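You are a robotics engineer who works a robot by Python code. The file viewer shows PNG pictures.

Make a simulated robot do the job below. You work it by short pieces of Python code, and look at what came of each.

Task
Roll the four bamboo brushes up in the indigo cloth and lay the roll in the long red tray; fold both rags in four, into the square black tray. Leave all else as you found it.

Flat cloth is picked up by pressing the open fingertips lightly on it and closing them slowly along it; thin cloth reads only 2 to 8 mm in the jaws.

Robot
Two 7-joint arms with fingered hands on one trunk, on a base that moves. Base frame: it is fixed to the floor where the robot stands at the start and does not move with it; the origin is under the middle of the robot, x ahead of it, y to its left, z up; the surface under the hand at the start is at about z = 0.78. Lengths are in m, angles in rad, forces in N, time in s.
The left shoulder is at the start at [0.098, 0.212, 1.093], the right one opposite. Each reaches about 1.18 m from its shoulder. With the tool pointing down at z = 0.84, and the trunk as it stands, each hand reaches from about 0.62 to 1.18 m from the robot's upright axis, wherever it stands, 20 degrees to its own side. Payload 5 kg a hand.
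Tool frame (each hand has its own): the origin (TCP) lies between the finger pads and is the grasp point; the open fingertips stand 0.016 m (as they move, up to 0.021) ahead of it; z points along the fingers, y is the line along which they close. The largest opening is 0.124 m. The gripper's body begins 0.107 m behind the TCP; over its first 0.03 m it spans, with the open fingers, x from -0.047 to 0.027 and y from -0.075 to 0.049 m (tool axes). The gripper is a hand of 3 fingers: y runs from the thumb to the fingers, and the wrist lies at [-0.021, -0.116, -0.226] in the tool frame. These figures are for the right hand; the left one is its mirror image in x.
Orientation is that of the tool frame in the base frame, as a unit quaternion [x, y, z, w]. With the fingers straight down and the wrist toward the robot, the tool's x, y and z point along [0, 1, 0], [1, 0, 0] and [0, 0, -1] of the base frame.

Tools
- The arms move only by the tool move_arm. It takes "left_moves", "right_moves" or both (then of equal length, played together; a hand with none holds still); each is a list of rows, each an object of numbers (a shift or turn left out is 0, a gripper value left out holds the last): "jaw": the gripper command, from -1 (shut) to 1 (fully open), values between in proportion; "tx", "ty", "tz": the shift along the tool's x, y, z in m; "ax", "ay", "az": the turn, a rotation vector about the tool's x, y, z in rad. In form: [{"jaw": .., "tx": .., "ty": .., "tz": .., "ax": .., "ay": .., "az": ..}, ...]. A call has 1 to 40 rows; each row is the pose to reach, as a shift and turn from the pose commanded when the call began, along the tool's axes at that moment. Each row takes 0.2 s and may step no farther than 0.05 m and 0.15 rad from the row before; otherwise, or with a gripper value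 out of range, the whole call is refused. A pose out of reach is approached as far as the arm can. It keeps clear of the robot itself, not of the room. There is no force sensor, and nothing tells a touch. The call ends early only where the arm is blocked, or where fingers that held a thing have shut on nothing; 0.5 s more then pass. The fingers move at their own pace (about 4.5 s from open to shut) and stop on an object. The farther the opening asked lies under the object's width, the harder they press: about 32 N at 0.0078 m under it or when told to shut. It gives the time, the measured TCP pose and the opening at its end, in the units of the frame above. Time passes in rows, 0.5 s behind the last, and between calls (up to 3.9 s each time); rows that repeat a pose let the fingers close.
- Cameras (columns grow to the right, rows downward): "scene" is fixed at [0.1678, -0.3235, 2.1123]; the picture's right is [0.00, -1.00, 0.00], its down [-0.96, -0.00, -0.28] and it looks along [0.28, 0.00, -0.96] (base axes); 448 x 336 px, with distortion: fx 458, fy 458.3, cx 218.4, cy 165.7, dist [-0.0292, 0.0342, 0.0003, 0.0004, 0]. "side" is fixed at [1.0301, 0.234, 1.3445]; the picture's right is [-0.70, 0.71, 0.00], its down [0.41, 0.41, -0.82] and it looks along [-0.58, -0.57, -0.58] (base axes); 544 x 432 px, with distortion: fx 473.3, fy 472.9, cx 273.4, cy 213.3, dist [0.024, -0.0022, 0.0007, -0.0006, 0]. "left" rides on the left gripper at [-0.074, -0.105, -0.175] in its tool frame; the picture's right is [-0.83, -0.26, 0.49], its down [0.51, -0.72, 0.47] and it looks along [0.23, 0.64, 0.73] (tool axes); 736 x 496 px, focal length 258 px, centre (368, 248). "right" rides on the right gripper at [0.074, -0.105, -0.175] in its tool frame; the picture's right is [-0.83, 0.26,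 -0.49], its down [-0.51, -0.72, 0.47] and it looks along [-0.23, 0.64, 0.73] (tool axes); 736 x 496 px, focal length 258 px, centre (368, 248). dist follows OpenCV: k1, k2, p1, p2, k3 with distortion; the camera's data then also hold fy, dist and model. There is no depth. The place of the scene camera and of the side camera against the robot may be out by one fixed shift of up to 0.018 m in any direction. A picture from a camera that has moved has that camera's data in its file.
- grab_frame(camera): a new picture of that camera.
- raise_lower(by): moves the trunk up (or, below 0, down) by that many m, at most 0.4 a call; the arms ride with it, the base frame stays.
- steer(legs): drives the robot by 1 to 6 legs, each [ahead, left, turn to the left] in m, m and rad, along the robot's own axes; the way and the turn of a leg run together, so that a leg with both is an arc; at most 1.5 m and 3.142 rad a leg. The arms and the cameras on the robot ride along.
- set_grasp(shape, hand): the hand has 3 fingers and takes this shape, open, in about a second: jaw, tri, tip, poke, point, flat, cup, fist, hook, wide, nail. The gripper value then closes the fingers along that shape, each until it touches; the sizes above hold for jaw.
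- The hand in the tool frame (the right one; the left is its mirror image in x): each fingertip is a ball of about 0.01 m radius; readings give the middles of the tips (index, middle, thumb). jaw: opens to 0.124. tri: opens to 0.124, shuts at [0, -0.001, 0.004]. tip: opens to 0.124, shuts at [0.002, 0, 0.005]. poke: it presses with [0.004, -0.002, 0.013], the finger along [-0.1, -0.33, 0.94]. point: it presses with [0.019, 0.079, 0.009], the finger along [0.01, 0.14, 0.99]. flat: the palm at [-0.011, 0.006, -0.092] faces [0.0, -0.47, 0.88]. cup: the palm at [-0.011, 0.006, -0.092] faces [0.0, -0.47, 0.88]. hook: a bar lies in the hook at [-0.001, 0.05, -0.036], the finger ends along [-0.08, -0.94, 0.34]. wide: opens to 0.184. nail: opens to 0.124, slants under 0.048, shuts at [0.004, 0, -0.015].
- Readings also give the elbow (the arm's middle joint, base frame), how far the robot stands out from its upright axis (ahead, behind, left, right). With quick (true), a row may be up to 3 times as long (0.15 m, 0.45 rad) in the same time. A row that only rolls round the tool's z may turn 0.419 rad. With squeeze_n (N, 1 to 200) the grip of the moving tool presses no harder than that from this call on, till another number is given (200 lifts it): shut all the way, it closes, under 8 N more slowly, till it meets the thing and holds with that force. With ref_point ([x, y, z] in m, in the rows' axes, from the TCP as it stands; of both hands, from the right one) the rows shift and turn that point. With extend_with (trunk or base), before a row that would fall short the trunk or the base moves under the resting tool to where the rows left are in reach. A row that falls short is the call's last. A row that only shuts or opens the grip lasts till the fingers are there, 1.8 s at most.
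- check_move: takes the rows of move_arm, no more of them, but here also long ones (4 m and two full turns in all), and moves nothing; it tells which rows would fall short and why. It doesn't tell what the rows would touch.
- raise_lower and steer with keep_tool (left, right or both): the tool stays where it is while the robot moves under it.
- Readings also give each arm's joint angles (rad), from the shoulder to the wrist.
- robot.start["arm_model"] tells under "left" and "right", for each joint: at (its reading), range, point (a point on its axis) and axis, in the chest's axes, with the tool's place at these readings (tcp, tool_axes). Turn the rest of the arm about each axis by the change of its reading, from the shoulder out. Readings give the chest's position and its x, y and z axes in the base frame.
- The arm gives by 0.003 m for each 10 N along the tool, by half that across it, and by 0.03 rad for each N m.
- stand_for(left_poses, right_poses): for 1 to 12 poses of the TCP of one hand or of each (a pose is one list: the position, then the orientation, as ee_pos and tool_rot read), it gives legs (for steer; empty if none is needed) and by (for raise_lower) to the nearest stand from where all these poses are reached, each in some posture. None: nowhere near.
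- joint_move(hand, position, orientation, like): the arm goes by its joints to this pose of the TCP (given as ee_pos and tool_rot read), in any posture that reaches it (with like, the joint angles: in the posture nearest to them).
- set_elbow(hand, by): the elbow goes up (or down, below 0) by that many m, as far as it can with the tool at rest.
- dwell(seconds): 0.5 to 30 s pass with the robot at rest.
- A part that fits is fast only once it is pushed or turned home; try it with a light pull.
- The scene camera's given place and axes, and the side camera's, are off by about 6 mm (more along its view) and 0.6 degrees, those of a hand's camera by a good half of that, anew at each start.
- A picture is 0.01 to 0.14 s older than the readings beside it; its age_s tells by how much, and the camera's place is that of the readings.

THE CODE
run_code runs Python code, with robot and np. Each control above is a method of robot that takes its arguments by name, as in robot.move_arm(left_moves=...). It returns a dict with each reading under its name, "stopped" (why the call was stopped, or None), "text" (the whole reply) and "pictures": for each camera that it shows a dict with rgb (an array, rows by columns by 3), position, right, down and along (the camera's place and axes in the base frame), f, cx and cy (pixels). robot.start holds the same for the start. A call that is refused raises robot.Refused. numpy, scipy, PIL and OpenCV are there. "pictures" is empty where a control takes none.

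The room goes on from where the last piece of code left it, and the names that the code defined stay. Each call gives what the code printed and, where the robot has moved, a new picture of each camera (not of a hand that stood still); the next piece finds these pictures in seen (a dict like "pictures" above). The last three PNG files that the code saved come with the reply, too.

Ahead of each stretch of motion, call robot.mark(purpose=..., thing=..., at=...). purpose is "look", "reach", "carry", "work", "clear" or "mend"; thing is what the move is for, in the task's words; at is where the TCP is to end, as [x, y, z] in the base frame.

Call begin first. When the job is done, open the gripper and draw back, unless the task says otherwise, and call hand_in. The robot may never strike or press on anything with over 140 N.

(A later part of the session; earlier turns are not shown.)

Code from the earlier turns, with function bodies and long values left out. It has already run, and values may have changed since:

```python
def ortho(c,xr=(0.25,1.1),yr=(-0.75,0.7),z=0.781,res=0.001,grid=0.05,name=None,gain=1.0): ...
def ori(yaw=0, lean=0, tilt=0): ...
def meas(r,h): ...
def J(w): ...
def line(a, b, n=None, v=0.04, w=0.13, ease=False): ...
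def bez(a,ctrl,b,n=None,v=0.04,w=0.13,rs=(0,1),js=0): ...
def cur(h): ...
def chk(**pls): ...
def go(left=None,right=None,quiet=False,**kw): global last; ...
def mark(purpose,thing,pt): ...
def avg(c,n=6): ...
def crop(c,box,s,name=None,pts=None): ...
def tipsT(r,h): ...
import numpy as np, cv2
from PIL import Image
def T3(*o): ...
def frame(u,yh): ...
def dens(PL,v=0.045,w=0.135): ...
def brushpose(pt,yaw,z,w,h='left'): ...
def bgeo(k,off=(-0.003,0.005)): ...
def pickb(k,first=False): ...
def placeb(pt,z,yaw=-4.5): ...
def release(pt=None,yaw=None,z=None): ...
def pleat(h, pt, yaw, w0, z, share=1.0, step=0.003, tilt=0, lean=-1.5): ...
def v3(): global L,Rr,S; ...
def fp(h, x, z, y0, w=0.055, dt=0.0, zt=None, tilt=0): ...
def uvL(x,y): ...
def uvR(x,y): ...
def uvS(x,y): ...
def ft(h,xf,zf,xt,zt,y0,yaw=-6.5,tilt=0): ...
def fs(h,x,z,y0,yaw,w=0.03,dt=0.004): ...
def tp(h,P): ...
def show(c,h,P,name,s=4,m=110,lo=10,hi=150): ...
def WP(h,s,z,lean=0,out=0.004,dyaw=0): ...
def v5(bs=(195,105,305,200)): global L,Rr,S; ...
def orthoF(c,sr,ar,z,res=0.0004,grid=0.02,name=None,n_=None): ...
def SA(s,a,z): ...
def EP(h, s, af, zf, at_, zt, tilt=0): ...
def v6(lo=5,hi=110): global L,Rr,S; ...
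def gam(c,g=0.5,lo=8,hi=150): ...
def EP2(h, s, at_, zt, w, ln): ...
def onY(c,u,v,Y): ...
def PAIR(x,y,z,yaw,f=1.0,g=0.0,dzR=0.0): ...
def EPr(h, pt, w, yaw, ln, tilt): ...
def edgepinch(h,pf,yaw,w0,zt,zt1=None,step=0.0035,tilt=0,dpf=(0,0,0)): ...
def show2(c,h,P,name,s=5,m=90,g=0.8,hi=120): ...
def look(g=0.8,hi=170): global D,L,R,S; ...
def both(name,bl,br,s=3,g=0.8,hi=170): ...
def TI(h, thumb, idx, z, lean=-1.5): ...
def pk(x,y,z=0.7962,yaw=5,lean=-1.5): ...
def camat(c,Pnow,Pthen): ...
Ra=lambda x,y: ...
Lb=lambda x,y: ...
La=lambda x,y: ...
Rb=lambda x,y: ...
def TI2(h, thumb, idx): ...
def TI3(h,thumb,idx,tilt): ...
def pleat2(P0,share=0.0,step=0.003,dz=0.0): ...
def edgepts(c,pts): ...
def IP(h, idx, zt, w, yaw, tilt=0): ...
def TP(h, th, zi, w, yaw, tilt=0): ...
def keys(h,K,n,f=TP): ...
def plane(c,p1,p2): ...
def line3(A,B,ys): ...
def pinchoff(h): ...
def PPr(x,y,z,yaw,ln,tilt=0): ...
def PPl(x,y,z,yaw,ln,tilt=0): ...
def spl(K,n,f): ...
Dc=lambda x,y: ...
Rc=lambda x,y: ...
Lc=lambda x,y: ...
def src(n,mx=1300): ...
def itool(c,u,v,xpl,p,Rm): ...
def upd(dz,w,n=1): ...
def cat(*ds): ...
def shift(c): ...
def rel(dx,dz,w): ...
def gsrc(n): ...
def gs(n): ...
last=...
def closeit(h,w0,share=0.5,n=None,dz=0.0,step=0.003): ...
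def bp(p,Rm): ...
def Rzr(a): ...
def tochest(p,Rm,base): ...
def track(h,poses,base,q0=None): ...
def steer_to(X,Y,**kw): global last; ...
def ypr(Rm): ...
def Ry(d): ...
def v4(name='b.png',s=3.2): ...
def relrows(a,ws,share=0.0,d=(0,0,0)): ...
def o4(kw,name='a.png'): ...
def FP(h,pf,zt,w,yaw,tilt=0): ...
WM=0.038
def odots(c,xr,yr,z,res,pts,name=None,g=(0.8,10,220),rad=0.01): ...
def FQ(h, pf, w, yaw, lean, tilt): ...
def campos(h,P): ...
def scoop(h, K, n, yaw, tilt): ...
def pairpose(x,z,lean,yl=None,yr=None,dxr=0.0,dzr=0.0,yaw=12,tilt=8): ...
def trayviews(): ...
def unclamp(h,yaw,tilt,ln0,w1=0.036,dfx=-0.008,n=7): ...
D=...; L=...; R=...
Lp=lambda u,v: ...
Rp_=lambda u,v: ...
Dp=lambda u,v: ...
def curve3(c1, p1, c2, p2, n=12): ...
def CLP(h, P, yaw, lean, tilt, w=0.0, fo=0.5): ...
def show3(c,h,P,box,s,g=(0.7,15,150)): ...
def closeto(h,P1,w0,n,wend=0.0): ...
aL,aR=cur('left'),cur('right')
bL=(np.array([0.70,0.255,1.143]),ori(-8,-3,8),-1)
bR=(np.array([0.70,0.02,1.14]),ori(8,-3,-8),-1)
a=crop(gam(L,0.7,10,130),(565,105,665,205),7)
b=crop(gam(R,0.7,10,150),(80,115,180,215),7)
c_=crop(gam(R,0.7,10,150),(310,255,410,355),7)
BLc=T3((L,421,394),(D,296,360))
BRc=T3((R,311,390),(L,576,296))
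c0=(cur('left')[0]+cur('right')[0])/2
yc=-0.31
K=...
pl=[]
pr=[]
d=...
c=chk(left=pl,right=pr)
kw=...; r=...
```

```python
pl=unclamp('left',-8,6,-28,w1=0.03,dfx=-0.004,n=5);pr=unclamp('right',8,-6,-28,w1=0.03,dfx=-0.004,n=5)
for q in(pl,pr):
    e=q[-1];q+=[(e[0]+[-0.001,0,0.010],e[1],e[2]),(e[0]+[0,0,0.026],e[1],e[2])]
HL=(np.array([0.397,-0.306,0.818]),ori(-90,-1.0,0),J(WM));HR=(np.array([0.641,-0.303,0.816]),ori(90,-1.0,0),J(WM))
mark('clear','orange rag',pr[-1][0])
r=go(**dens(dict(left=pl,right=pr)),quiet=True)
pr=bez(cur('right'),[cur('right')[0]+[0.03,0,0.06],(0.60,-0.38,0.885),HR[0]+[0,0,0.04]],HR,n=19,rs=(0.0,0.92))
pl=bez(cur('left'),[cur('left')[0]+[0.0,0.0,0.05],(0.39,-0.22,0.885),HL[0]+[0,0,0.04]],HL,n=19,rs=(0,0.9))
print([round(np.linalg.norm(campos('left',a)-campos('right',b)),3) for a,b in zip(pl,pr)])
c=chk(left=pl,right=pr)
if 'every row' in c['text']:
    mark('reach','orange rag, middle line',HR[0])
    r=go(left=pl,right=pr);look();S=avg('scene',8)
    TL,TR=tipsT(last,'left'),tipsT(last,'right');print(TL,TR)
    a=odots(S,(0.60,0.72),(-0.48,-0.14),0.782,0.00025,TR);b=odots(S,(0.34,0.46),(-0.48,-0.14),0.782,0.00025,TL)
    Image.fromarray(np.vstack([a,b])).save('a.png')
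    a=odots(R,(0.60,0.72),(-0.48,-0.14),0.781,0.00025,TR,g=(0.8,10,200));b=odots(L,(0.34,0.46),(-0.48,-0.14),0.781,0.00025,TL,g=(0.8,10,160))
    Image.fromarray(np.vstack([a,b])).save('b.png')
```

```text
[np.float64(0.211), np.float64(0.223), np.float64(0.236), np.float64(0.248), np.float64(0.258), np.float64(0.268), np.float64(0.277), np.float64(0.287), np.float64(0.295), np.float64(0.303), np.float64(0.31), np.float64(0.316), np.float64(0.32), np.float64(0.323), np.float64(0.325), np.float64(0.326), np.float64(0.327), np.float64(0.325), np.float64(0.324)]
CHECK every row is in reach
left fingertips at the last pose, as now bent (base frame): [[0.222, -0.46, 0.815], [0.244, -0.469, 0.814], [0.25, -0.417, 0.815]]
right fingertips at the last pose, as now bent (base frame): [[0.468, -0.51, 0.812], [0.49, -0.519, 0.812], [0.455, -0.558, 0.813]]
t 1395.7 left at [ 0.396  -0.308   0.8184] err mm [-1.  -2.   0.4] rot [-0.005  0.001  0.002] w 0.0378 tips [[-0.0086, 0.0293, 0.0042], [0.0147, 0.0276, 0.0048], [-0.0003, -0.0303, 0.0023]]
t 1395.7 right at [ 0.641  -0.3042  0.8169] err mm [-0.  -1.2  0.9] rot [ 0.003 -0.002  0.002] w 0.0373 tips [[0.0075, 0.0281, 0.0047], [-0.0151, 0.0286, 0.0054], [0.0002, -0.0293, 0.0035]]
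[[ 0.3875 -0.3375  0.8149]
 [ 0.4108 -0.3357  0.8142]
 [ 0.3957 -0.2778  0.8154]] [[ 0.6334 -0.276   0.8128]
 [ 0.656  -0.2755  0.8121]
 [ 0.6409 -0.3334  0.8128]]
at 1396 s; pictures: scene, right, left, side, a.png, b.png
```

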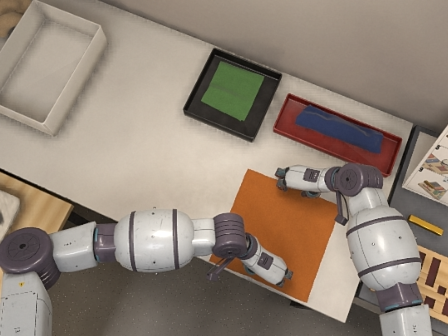

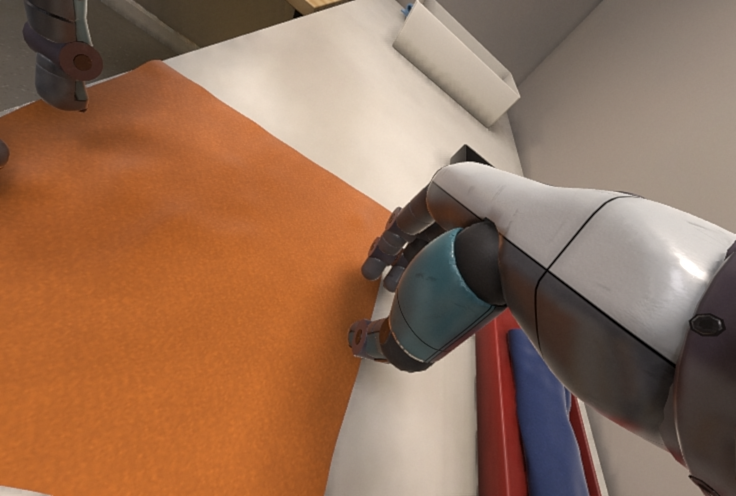

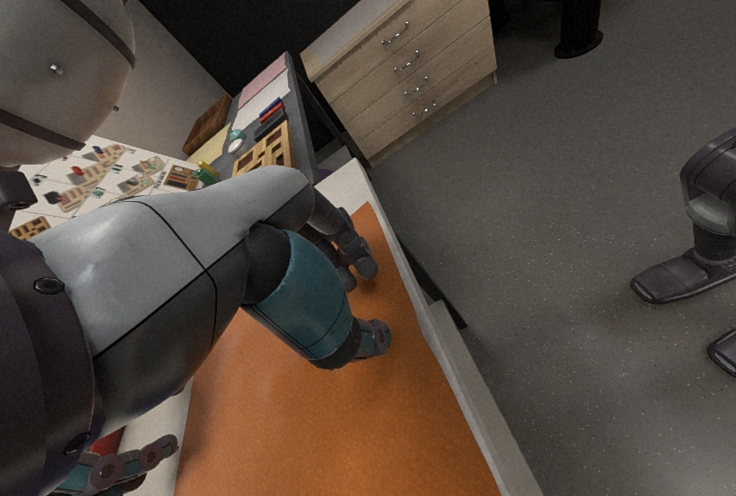

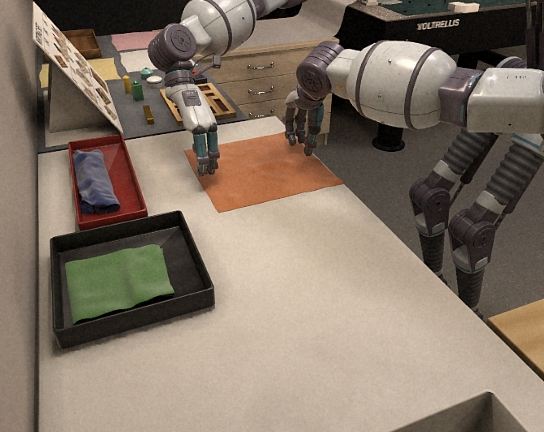

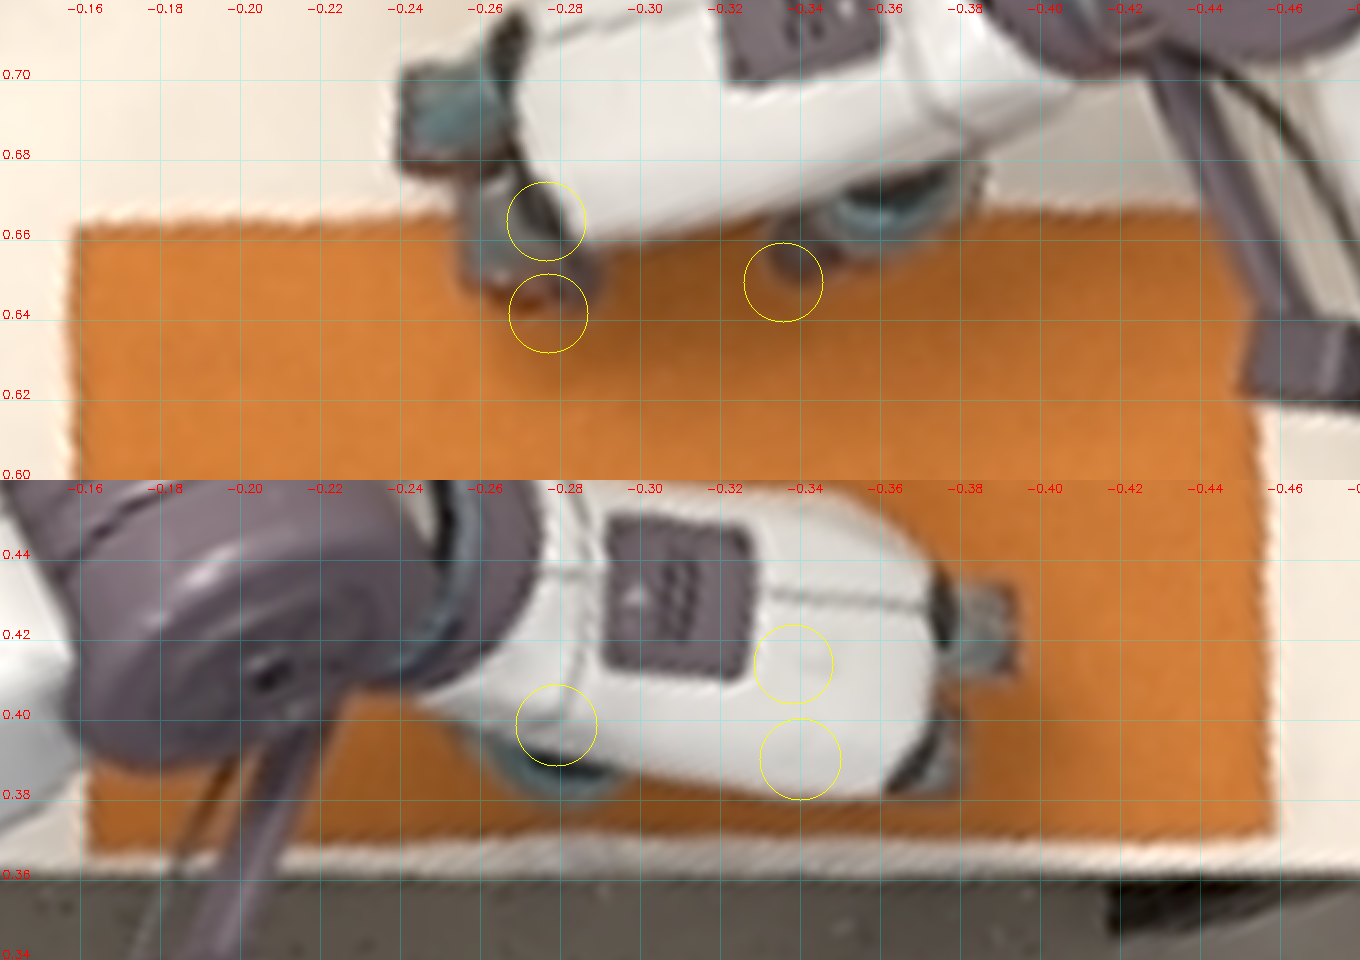

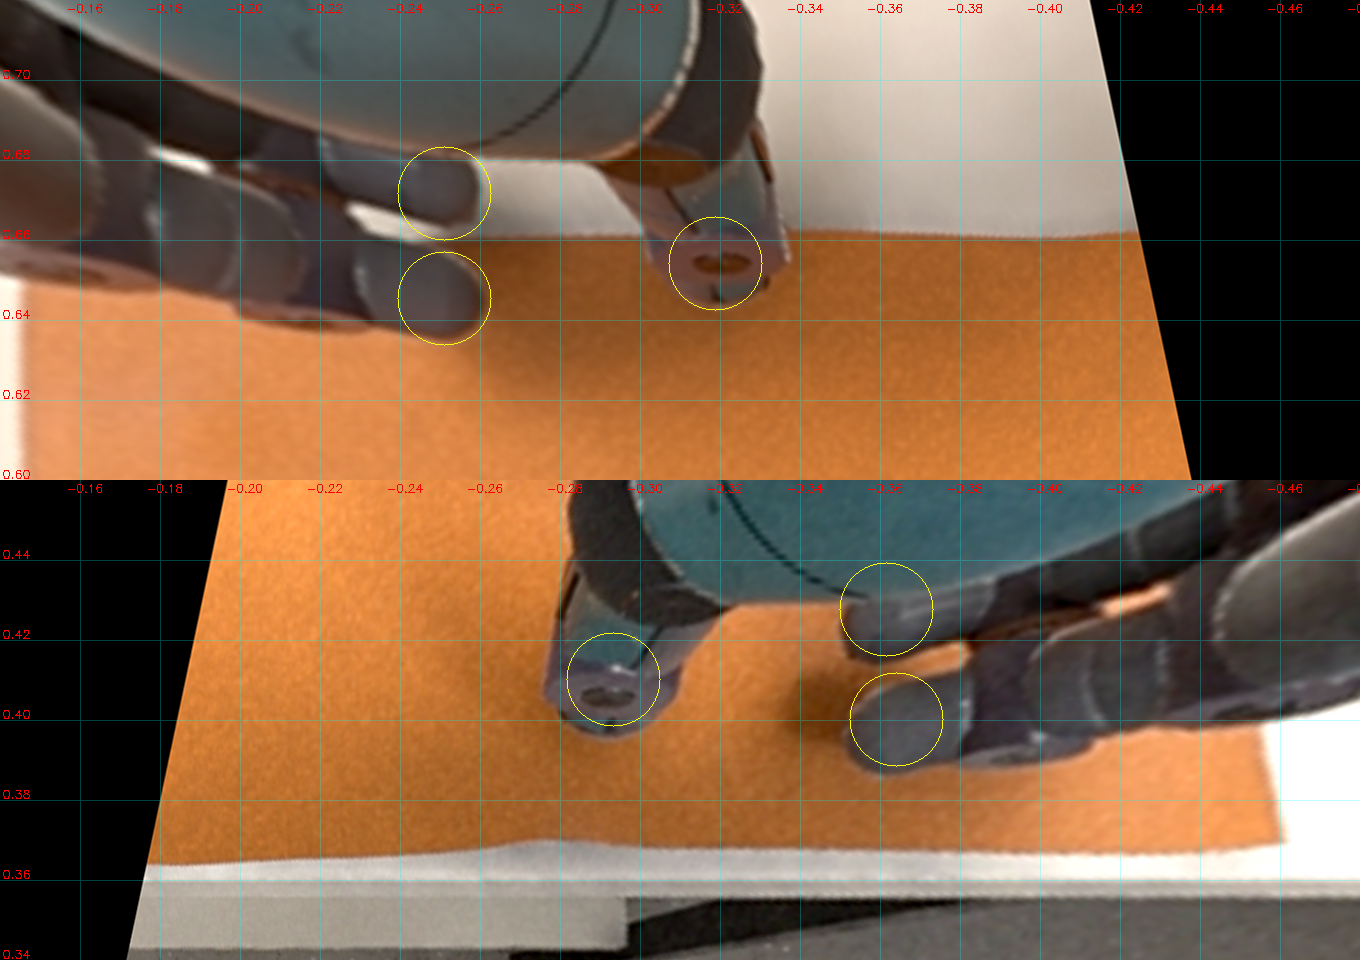

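```python
GL=(np.array([0.393,-0.309,0.7957]),ori(-90,-1.8,0),J(WM));GR=(np.array([0.637,-0.3025,0.7933]),ori(90,-1.4,0),J(WM))
r=go(left=line(cur('left'),GL,n=5,ease=True),right=line(cur('right'),GR,n=5,ease=True));print(tipsT(r,'left'),tipsT(r,'right'))
eL=(meas(r,'left')[0]-GL[0])[2];eR=(meas(r,'right')[0]-GR[0])[2]
if min(eL,eR)>0.0012:
    mark('work','orange rag, first fold',GR[0])
    ws=np.linspace(WM,0.02,7)[1:]
    r=go(left=[(GL[0],ori(-90,-2.0,0),J(w)) for w in ws],right=[(GR[0],ori(90,-1.6,0),J(w)) for w in ws]);print(tipsT(r,'left'),tipsT(r,'right'))
look();o4(kw)
```

```text
t 1397.2 left at [ 0.3923 -0.31    0.7985] err mm [-0.7 -1.   2.8] rot [ 0.006 -0.003 -0.004] w 0.0394 tips [[-0.0086, 0.0293, 0.0042], [0.0147, 0.0276, 0.0048], [0.0008, -0.0304, 0.0032]]
t 1397.2 right at [ 0.6367 -0.3039  0.7955] err mm [-0.3 -1.4  2.2] rot [-0.005 -0.004  0.002] w 0.0389 tips [[0.0075, 0.0281, 0.0047], [-0.0151, 0.0286, 0.0054], [0.0002, -0.0293, 0.0035]]
[[ 0.3836 -0.3394  0.795 ]
 [ 0.4069 -0.3378  0.7945]
 [ 0.3932 -0.2797  0.7945]] [[ 0.6292 -0.2757  0.7913]
 [ 0.6518 -0.2752  0.7907]
 [ 0.6366 -0.3331  0.7914]]
t 1399.9 left at [ 0.3921 -0.3101  0.7966] err mm [-0.9 -1.1  0.9] rot [ 0.003 -0.003 -0.004] w 0.0175 tips [[-0.0081, 0.0136, 0.0027], [0.0149, 0.0162, 0.0037], [-0.0005, -0.0053, 0.0006]]
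t 1399.9 right at [ 0.6363 -0.3032  0.7954] err mm [-0.7 -0.7  2.1] rot [-0.001 -0.001  0.   ] w 0.0146 tips [[0.0083, 0.018, 0.0056], [-0.0153, 0.0193, 0.0046], [-0.0008, -0.013, 0.0033]]
[[ 0.384  -0.3237  0.7943]
 [ 0.407  -0.3265  0.7935]
 [ 0.3917 -0.3048  0.7958]] [[ 0.628  -0.2851  0.7903]
 [ 0.6516 -0.2838  0.7913]
 [ 0.6371 -0.3161  0.7918]]
at 1401 s; pictures: scene, right, left, side, a.png
```

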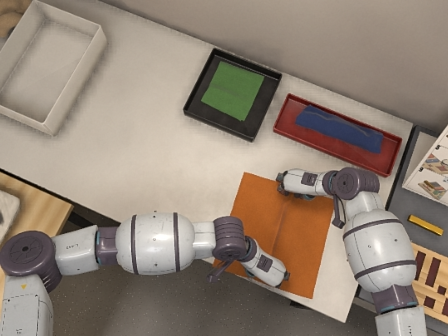

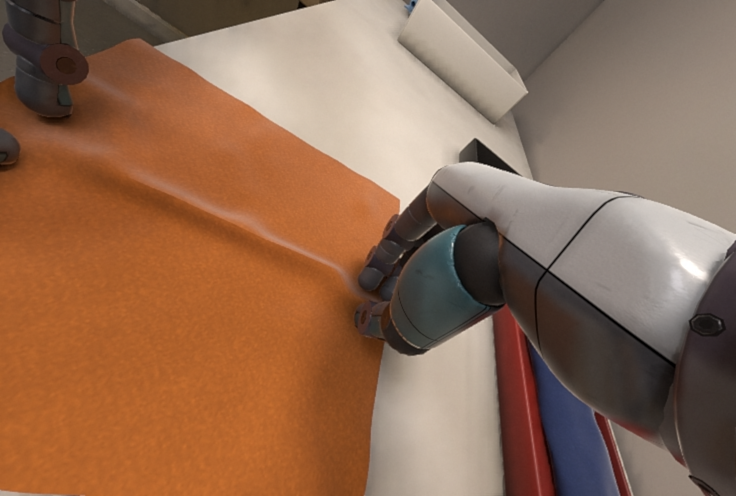

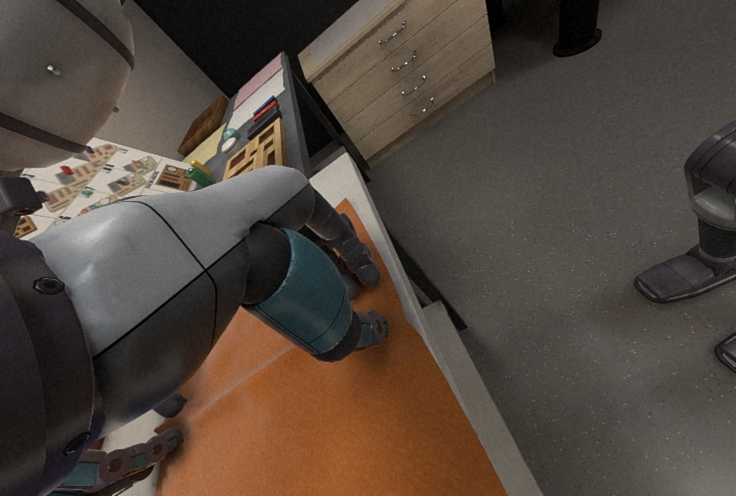

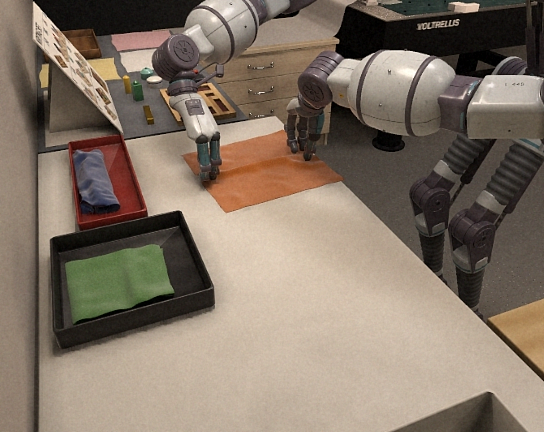

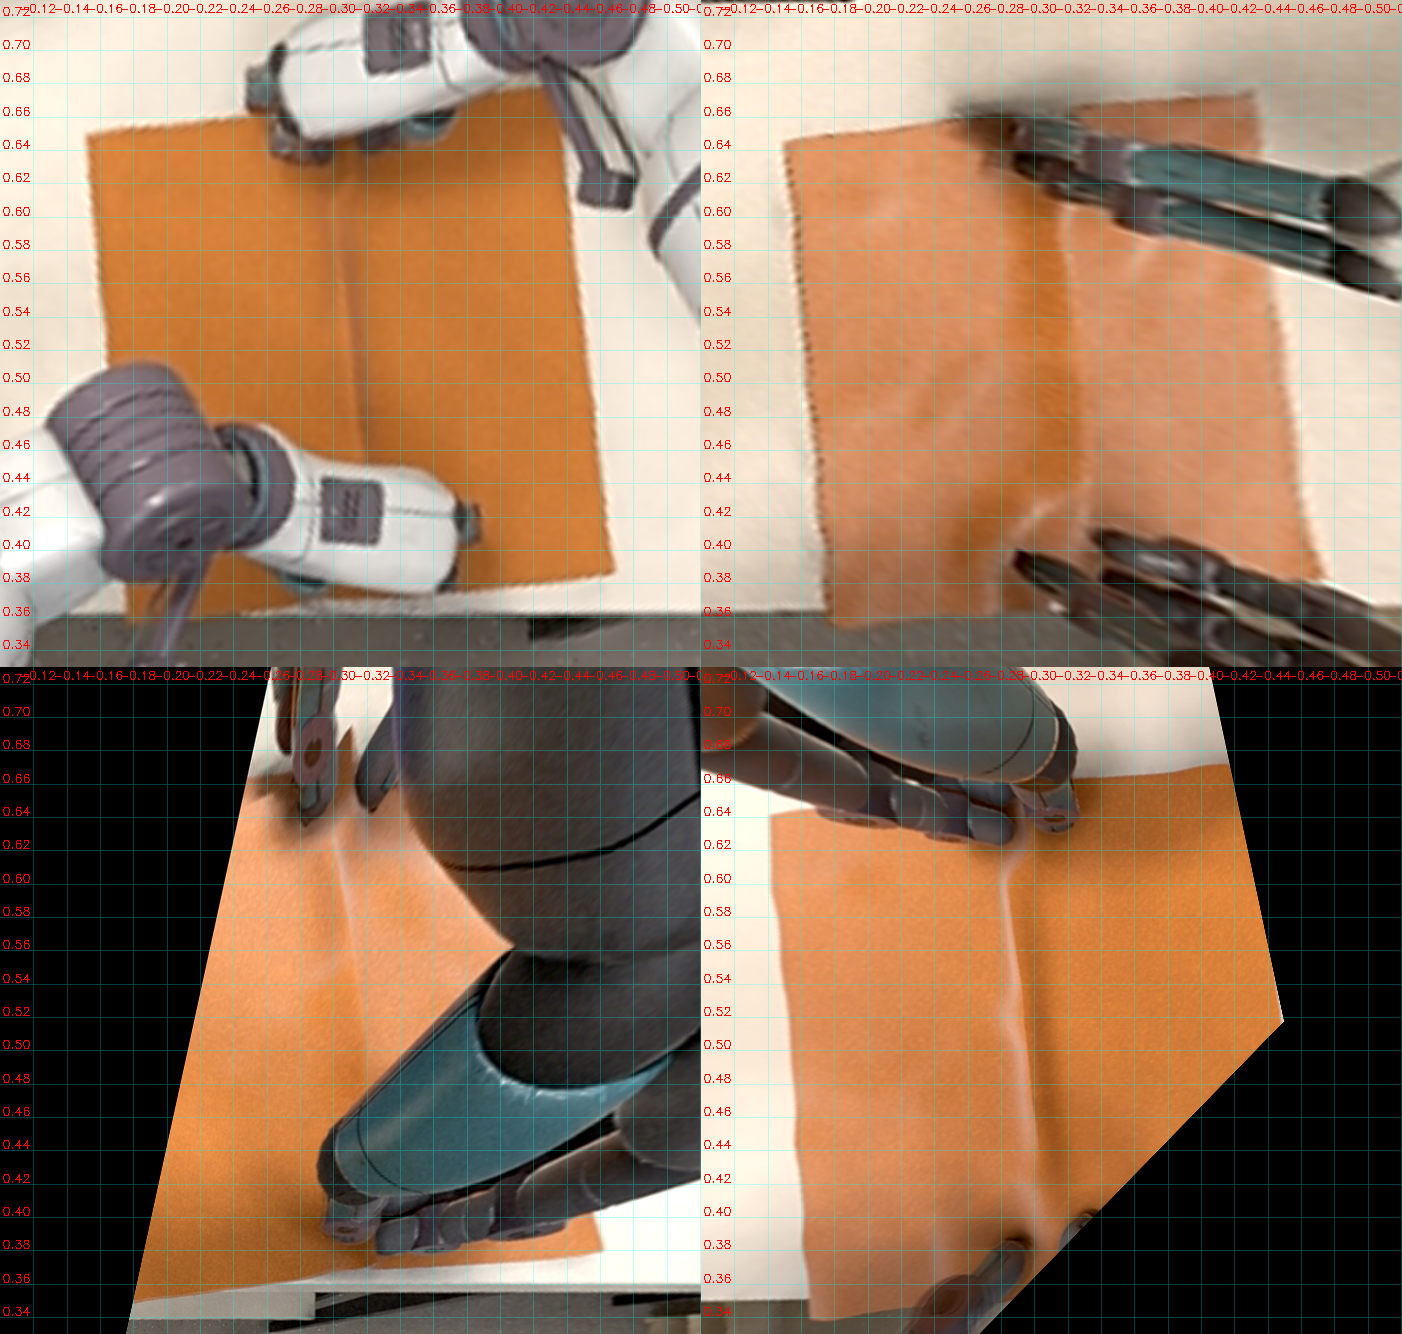

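```python
aL,aR=cur('left'),cur('right')
bL=(np.array([0.396,-0.317,0.813]),ori(-84.5,0,0),J(WM));bR=(np.array([0.636,-0.290,0.811]),ori(95.5,0,0),J(WM))
pl=[(aL[0]+[0,0,0.006],aL[1],aL[2]),(aL[0]+[0,0,0.014],aL[1],aL[2])];pr=[(aR[0]+[0,0,0.006],aR[1],aR[2]),(aR[0]+[0,0,0.014],aR[1],aR[2])]
pl+=line(pl[-1],bL,n=5);pr+=line(pr[-1],bR,n=5)
mark('mend','orange rag, middle line',bR[0])
r=go(left=pl,right=pr);look();S=avg('scene',8)
TL,TR=tipsT(last,'left'),tipsT(last,'right');print(TL,TR)
a=odots(S,(0.60,0.72),(-0.48,-0.14),0.782,0.00025,TR);b=odots(S,(0.34,0.46),(-0.48,-0.14),0.782,0.00025,TL)
Image.fromarray(np.vstack([a,b])).save('a.png');o4(kw,'b.png')
```

```text
t 1403.1 left at [ 0.3958 -0.3183  0.8139] err mm [-0.2 -1.3  0.9] rot [ 0.001  0.002 -0.   ] w 0.0367 tips [[-0.0079, 0.0283, 0.0054], [0.0163, 0.0291, 0.0047], [0.0003, -0.0306, 0.0037]]
t 1403.1 right at [ 0.6355 -0.2909  0.8117] err mm [-0.5 -0.9  0.7] rot [ 0.003  0.003 -0.   ] w 0.0374 tips [[0.0075, 0.0277, 0.0044], [-0.0145, 0.0288, 0.0051], [0.0005, -0.0291, 0.0035]]
[[ 0.3907 -0.3472  0.8085]
 [ 0.4148 -0.3457  0.8091]
 [ 0.3932 -0.2878  0.8103]] [[ 0.6254 -0.264   0.8074]
 [ 0.6472 -0.2608  0.8067]
 [ 0.6378 -0.3199  0.8081]]
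at 1403 s; pictures: scene, right, left, side, a.png, b.png
```

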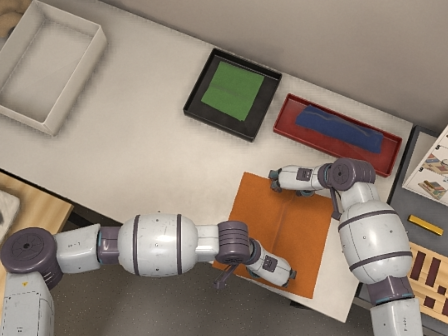

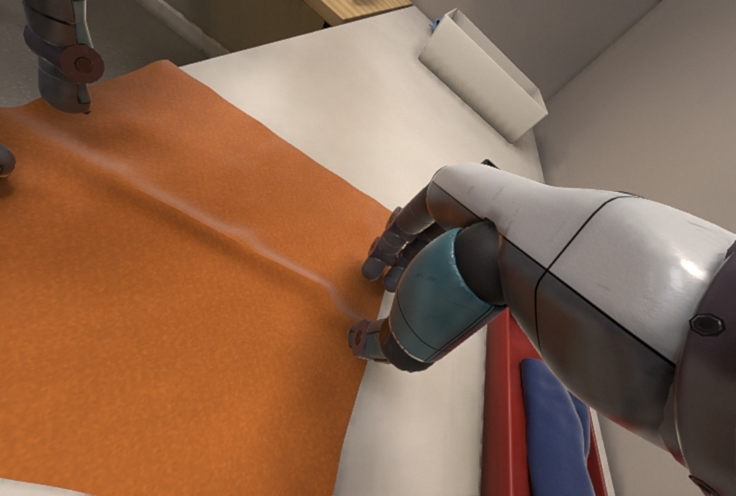

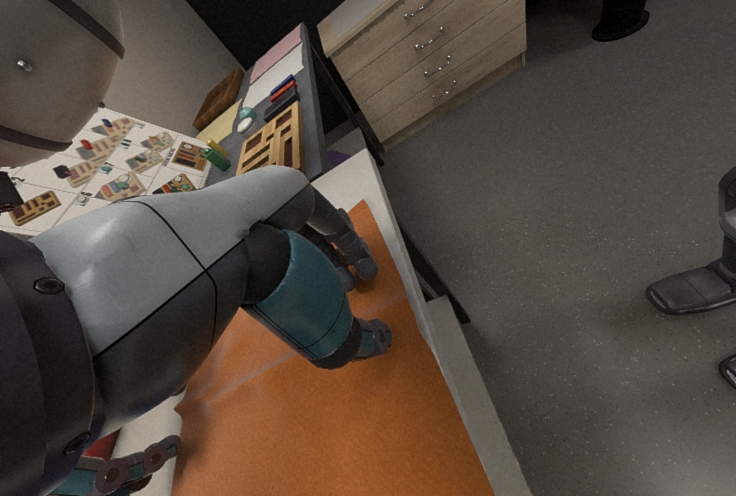

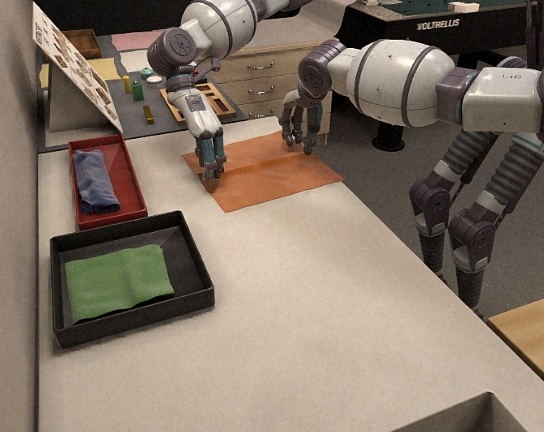

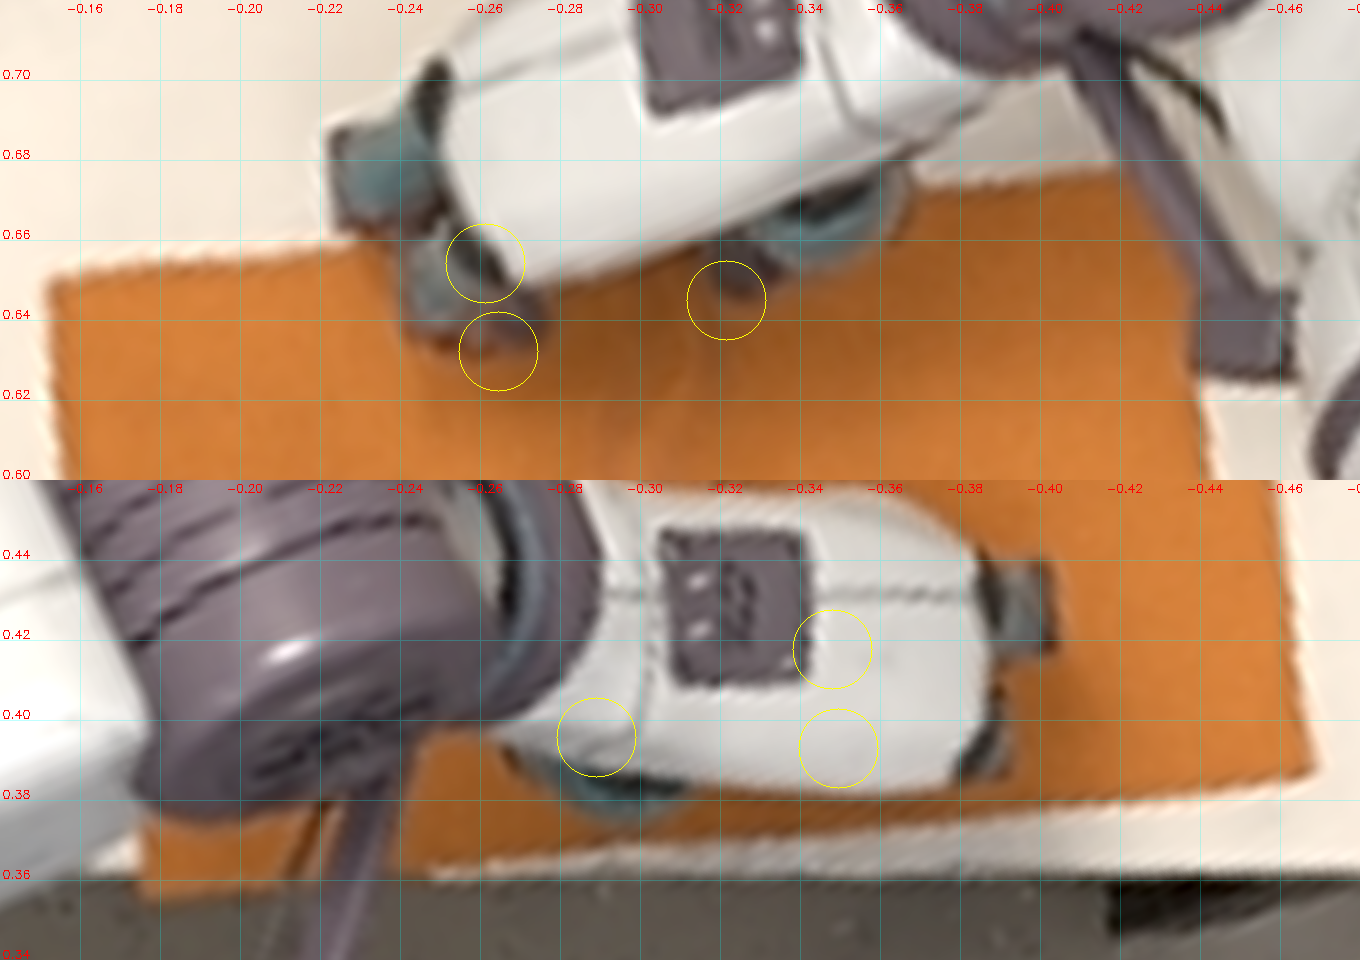

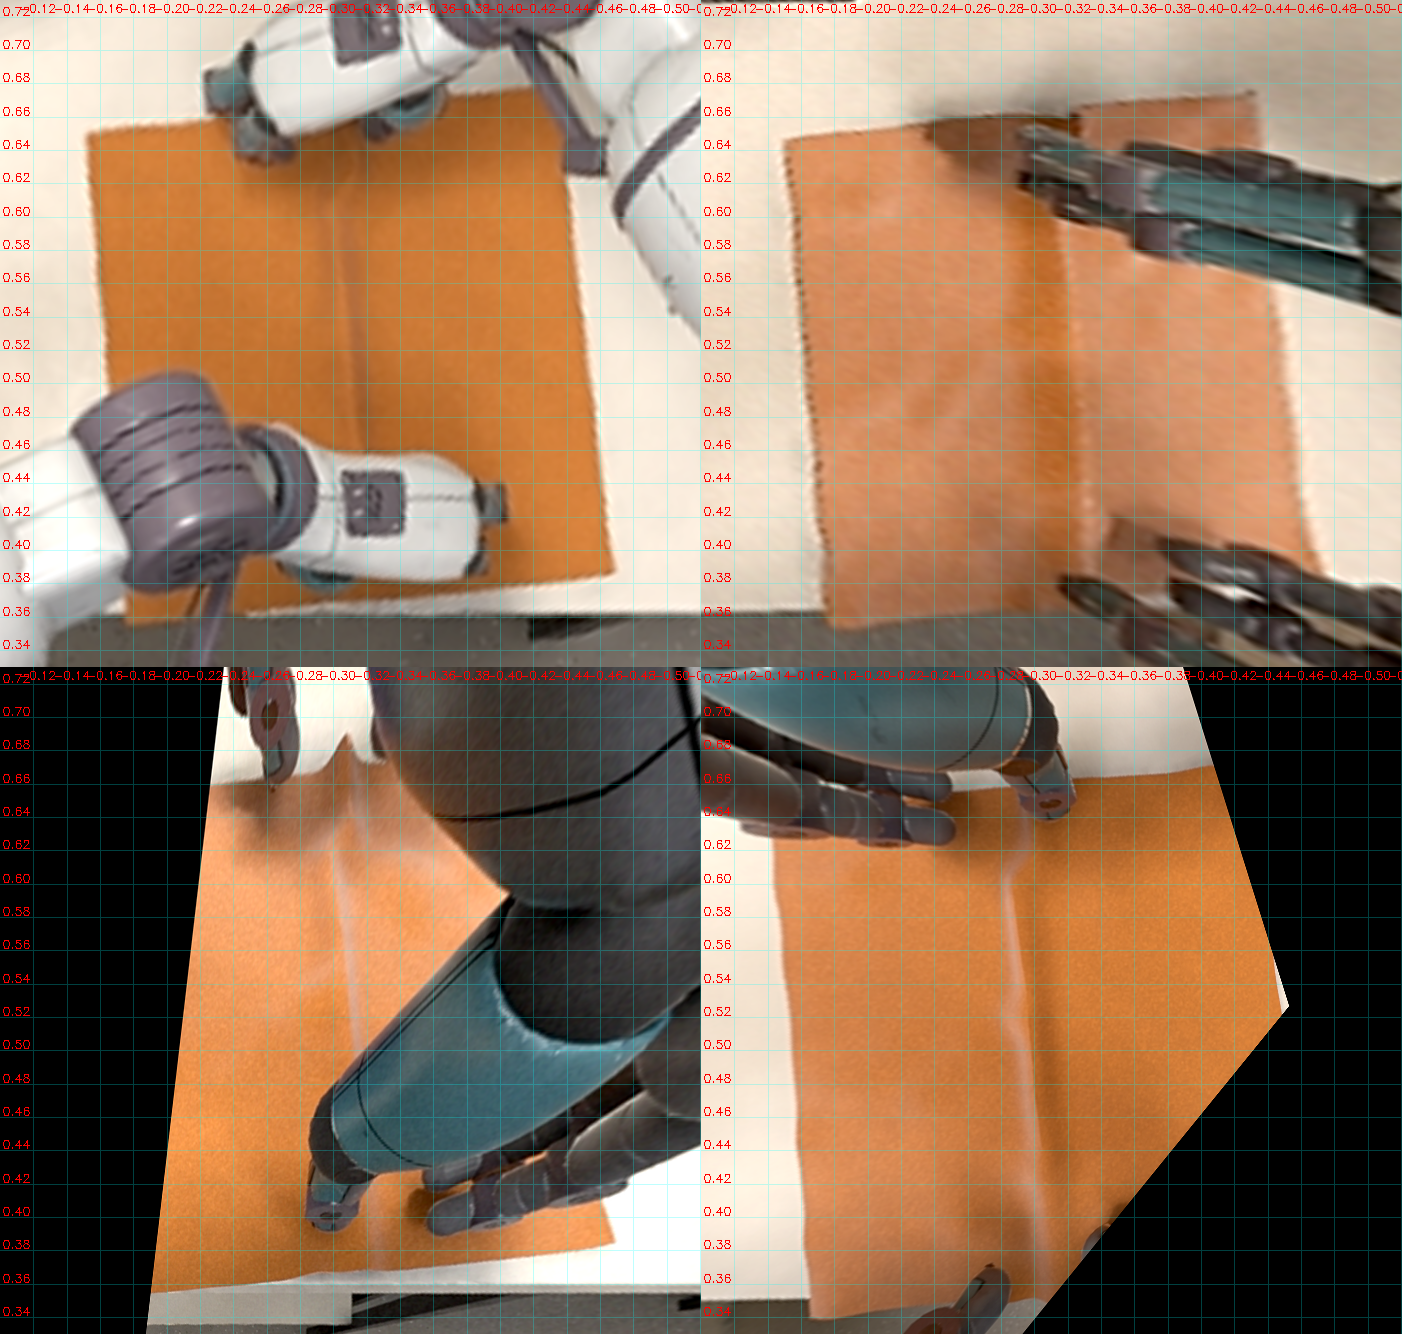

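```python
WM2=0.042
GL=(np.array([0.395,-0.3175,0.7947]),ori(-84.5,-0.4,0),J(WM2));GR=(np.array([0.636,-0.2905,0.7923]),ori(95.5,-0.2,0),J(WM2))
mark('reach','orange rag, middle line',GR[0])
r=go(left=line(cur('left'),GL,n=4,ease=True),right=line(cur('right'),GR,n=4,ease=True));print(tipsT(r,'left'),tipsT(r,'right'))
```

```text
t 1404.2 left at [ 0.3944 -0.3186  0.7981] err mm [-0.6 -1.1  3.4] rot [ 0.001 -0.001 -0.   ] w 0.0413 tips [[-0.0079, 0.0296, 0.006], [0.0164, 0.0318, 0.0054], [0.0, -0.0321, 0.0042]]
t 1404.2 right at [ 0.6358 -0.2911  0.7952] err mm [-0.2 -0.6  2.9] rot [ 0.002  0.001 -0.   ] w 0.0415 tips [[0.008, 0.0297, 0.0051], [-0.0159, 0.0297, 0.0048], [-0.0001, -0.0323, 0.0031]]
[[ 0.3894 -0.3488  0.7923]
 [ 0.4138 -0.3487  0.7929]
 [ 0.3914 -0.2867  0.7937]] [[ 0.625  -0.2623  0.7903]
 [ 0.6488 -0.26    0.7906]
 [ 0.639  -0.3232  0.7919]]
at 1404 s; pictures: scene, right, left, side
```

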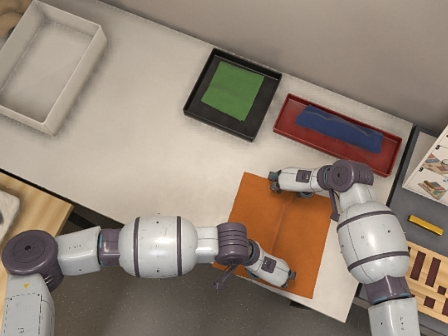

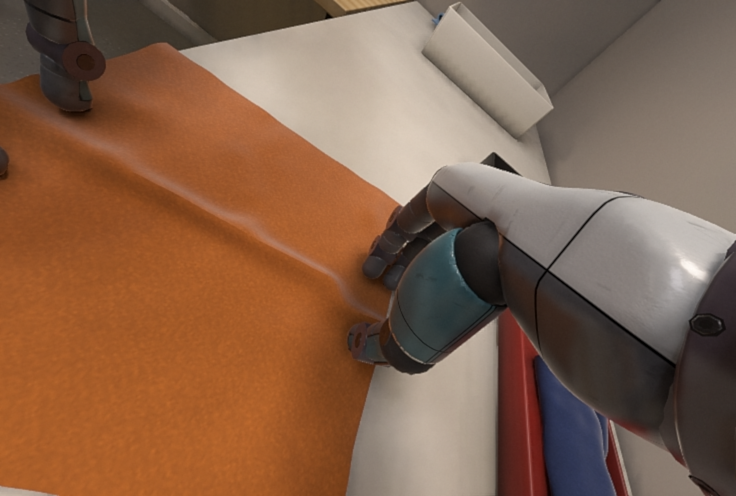

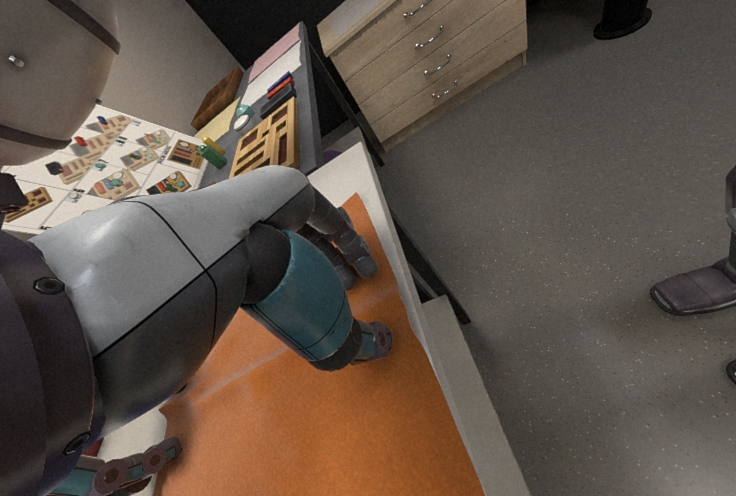

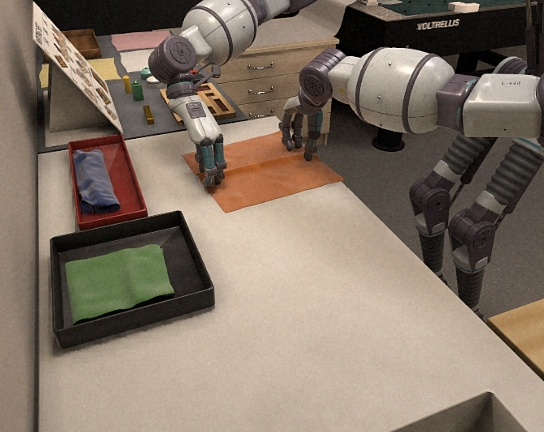

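```python
mark('work','orange rag, first fold',GR[0])
ws=np.linspace(WM2,0.028,5)[1:]
r=go(left=[(GL[0]-[0,0,0.0003],ori(-84.5,-0.8,0),J(w)) for w in ws],right=[(GR[0]-[0,0,0.0003],ori(95.5,-0.7,0),J(w)) for w in ws]);print(tipsT(r,'left'),tipsT(r,'right'))
S1=S;S=avg('scene',8)
def pair(S0_,S1_,name='a.png'):
    k=dict(xr=(0.34,0.70),yr=(-0.49,-0.13),z=0.782,res=0.0005,grid=0.02)
    Image.fromarray(np.hstack([ortho(gam(S0_,0.8,10,220),**k),ortho(gam(S1_,0.8,10,220),**k)])).save(name)
pair(S1,S)
```

```text
t 1406.6 left at [ 0.3942 -0.3191  0.7964] err mm [-0.8 -1.6  2. ] rot [-0.001  0.004 -0.   ] w 0.0224 tips [[-0.0079, 0.0157, 0.0028], [0.0159, 0.0211, 0.0034], [-0.0011, -0.0128, 0.0013]]
t 1406.6 right at [ 0.6357 -0.2917  0.7942] err mm [-0.3 -1.2  2.2] rot [ 0.001 -0.004 -0.   ] w 0.0218 tips [[0.008, 0.0161, 0.0035], [-0.0154, 0.02, 0.0033], [-0.0002, -0.0138, 0.002]]
[[ 0.3878 -0.3355  0.7939]
 [ 0.4121 -0.3386  0.7933]
 [ 0.3919 -0.3065  0.7949]] [[ 0.6262 -0.2764  0.7909]
 [ 0.6491 -0.2703  0.7912]
 [ 0.6372 -0.3054  0.792 ]]
at 1407 s; pictures: scene, right, left, side, a.png
```

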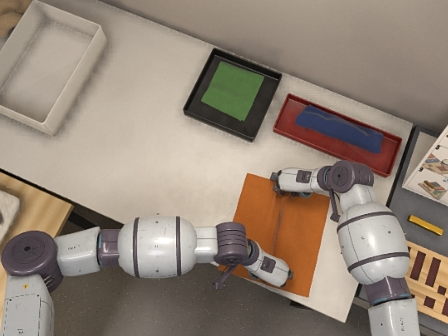

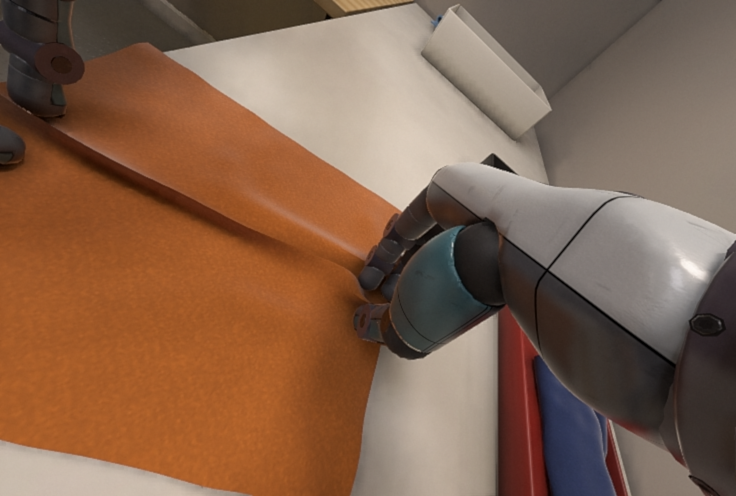

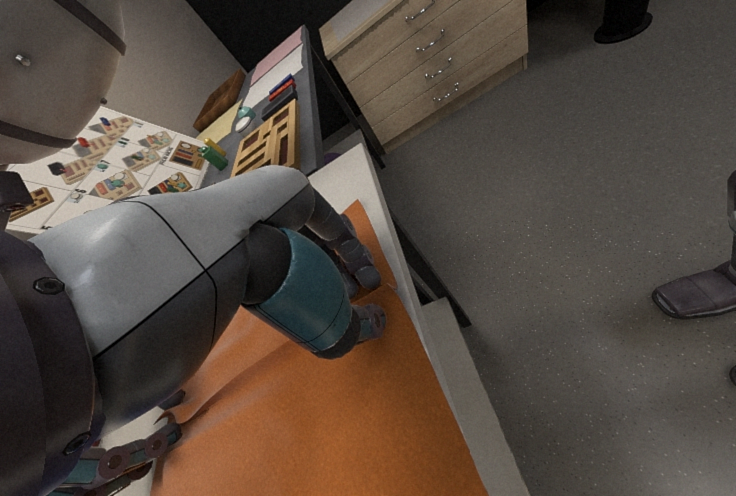

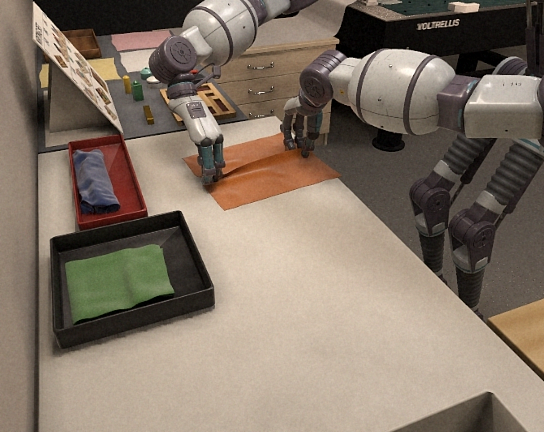

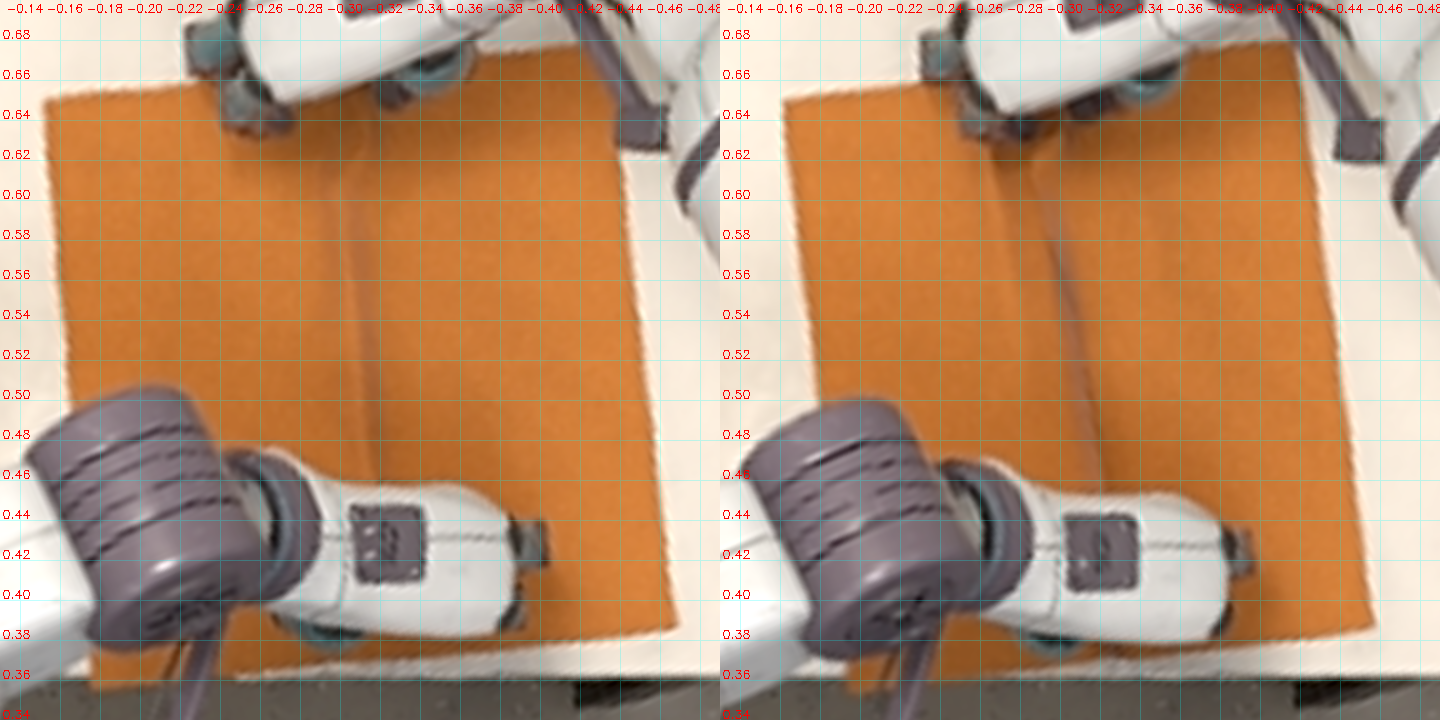

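```python
ws=[0.024,0.020,0.016,0.012,0.008]
pl=[(cur('left')[0],cur('left')[1],J(w)) for w in ws]+[(cur('left')[0],cur('left')[1],-1)]*2
pr=[(cur('right')[0],cur('right')[1],J(w)) for w in ws]+[(cur('right')[0],cur('right')[1],-1)]*2
r=go(left=pl,right=pr,squeeze_n=20)
aL,aR=cur('left'),cur('right')
bL=(np.array([0.354,-0.385,0.965]),ori(-90,-2,0),-1);bR=(np.array([0.598,-0.380,0.962]),ori(90,0,0),-1)
pl=bez(aL,[aL[0]+[0,0,0.06],aL[0]+[-0.012,-0.02,0.13]],bL,n=11);pr=bez(aR,[aR[0]+[0.001,0,0.06],aR[0]+[-0.010,-0.03,0.13]],bR,n=11)
c=chk(left=pl,right=pr)
if 'every row' in c['text']:
    r=go(left=pl,right=pr);look()
    crop(gam(D,0.7,10,200),(170,30,350,210),6,'a.png')
```

```text
t 1410.0 left at [ 0.3947 -0.3189  0.7972] err mm [-0.3 -1.4  2.8] rot [-0.003  0.003 -0.   ] w 0.0073 tips [[-0.0075, 0.0104, 0.0042], [0.015, 0.0091, 0.0028], [-0.0008, -0.0083, 0.0016]]
t 1410.0 right at [ 0.6357 -0.2914  0.794 ] err mm [-0.3 -0.9  2. ] rot [ 0.    -0.002 -0.   ] w 0.0123 tips [[0.0094, 0.0111, 0.003], [-0.0149, 0.0136, 0.0024], [0.0008, -0.0082, 0.001]]
CHECK every row is in reach
left fingertips at the last pose, as now bent (base frame): [[0.157, -0.503, 0.962], [0.179, -0.51, 0.963], [0.171, -0.488, 0.964]]
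right fingertips at the last pose, as now bent (base frame): [[0.391, -0.574, 0.959], [0.414, -0.583, 0.959], [0.391, -0.596, 0.961]]
t 1412.9 left at [ 0.3535 -0.3863  0.9649] err mm [-0.5 -1.3 -0.1] rot [0.003 0.006 0.   ] w 0.0021 tips [[-0.008, 0.0095, 0.0053], [0.0165, 0.0059, 0.0024], [0.0001, -0.0075, 0.0021]]
t 1412.9 right at [ 0.5974 -0.3809  0.9622] err mm [-0.6 -0.9  0.2] rot [0.004 0.001 0.002] w 0.0055 tips [[0.0086, 0.012, 0.0051], [-0.0149, 0.0098, 0.0029], [0.0011, -0.0082, 0.0015]]
at 1414 s; pictures: scene, right, left, side, a.png
```

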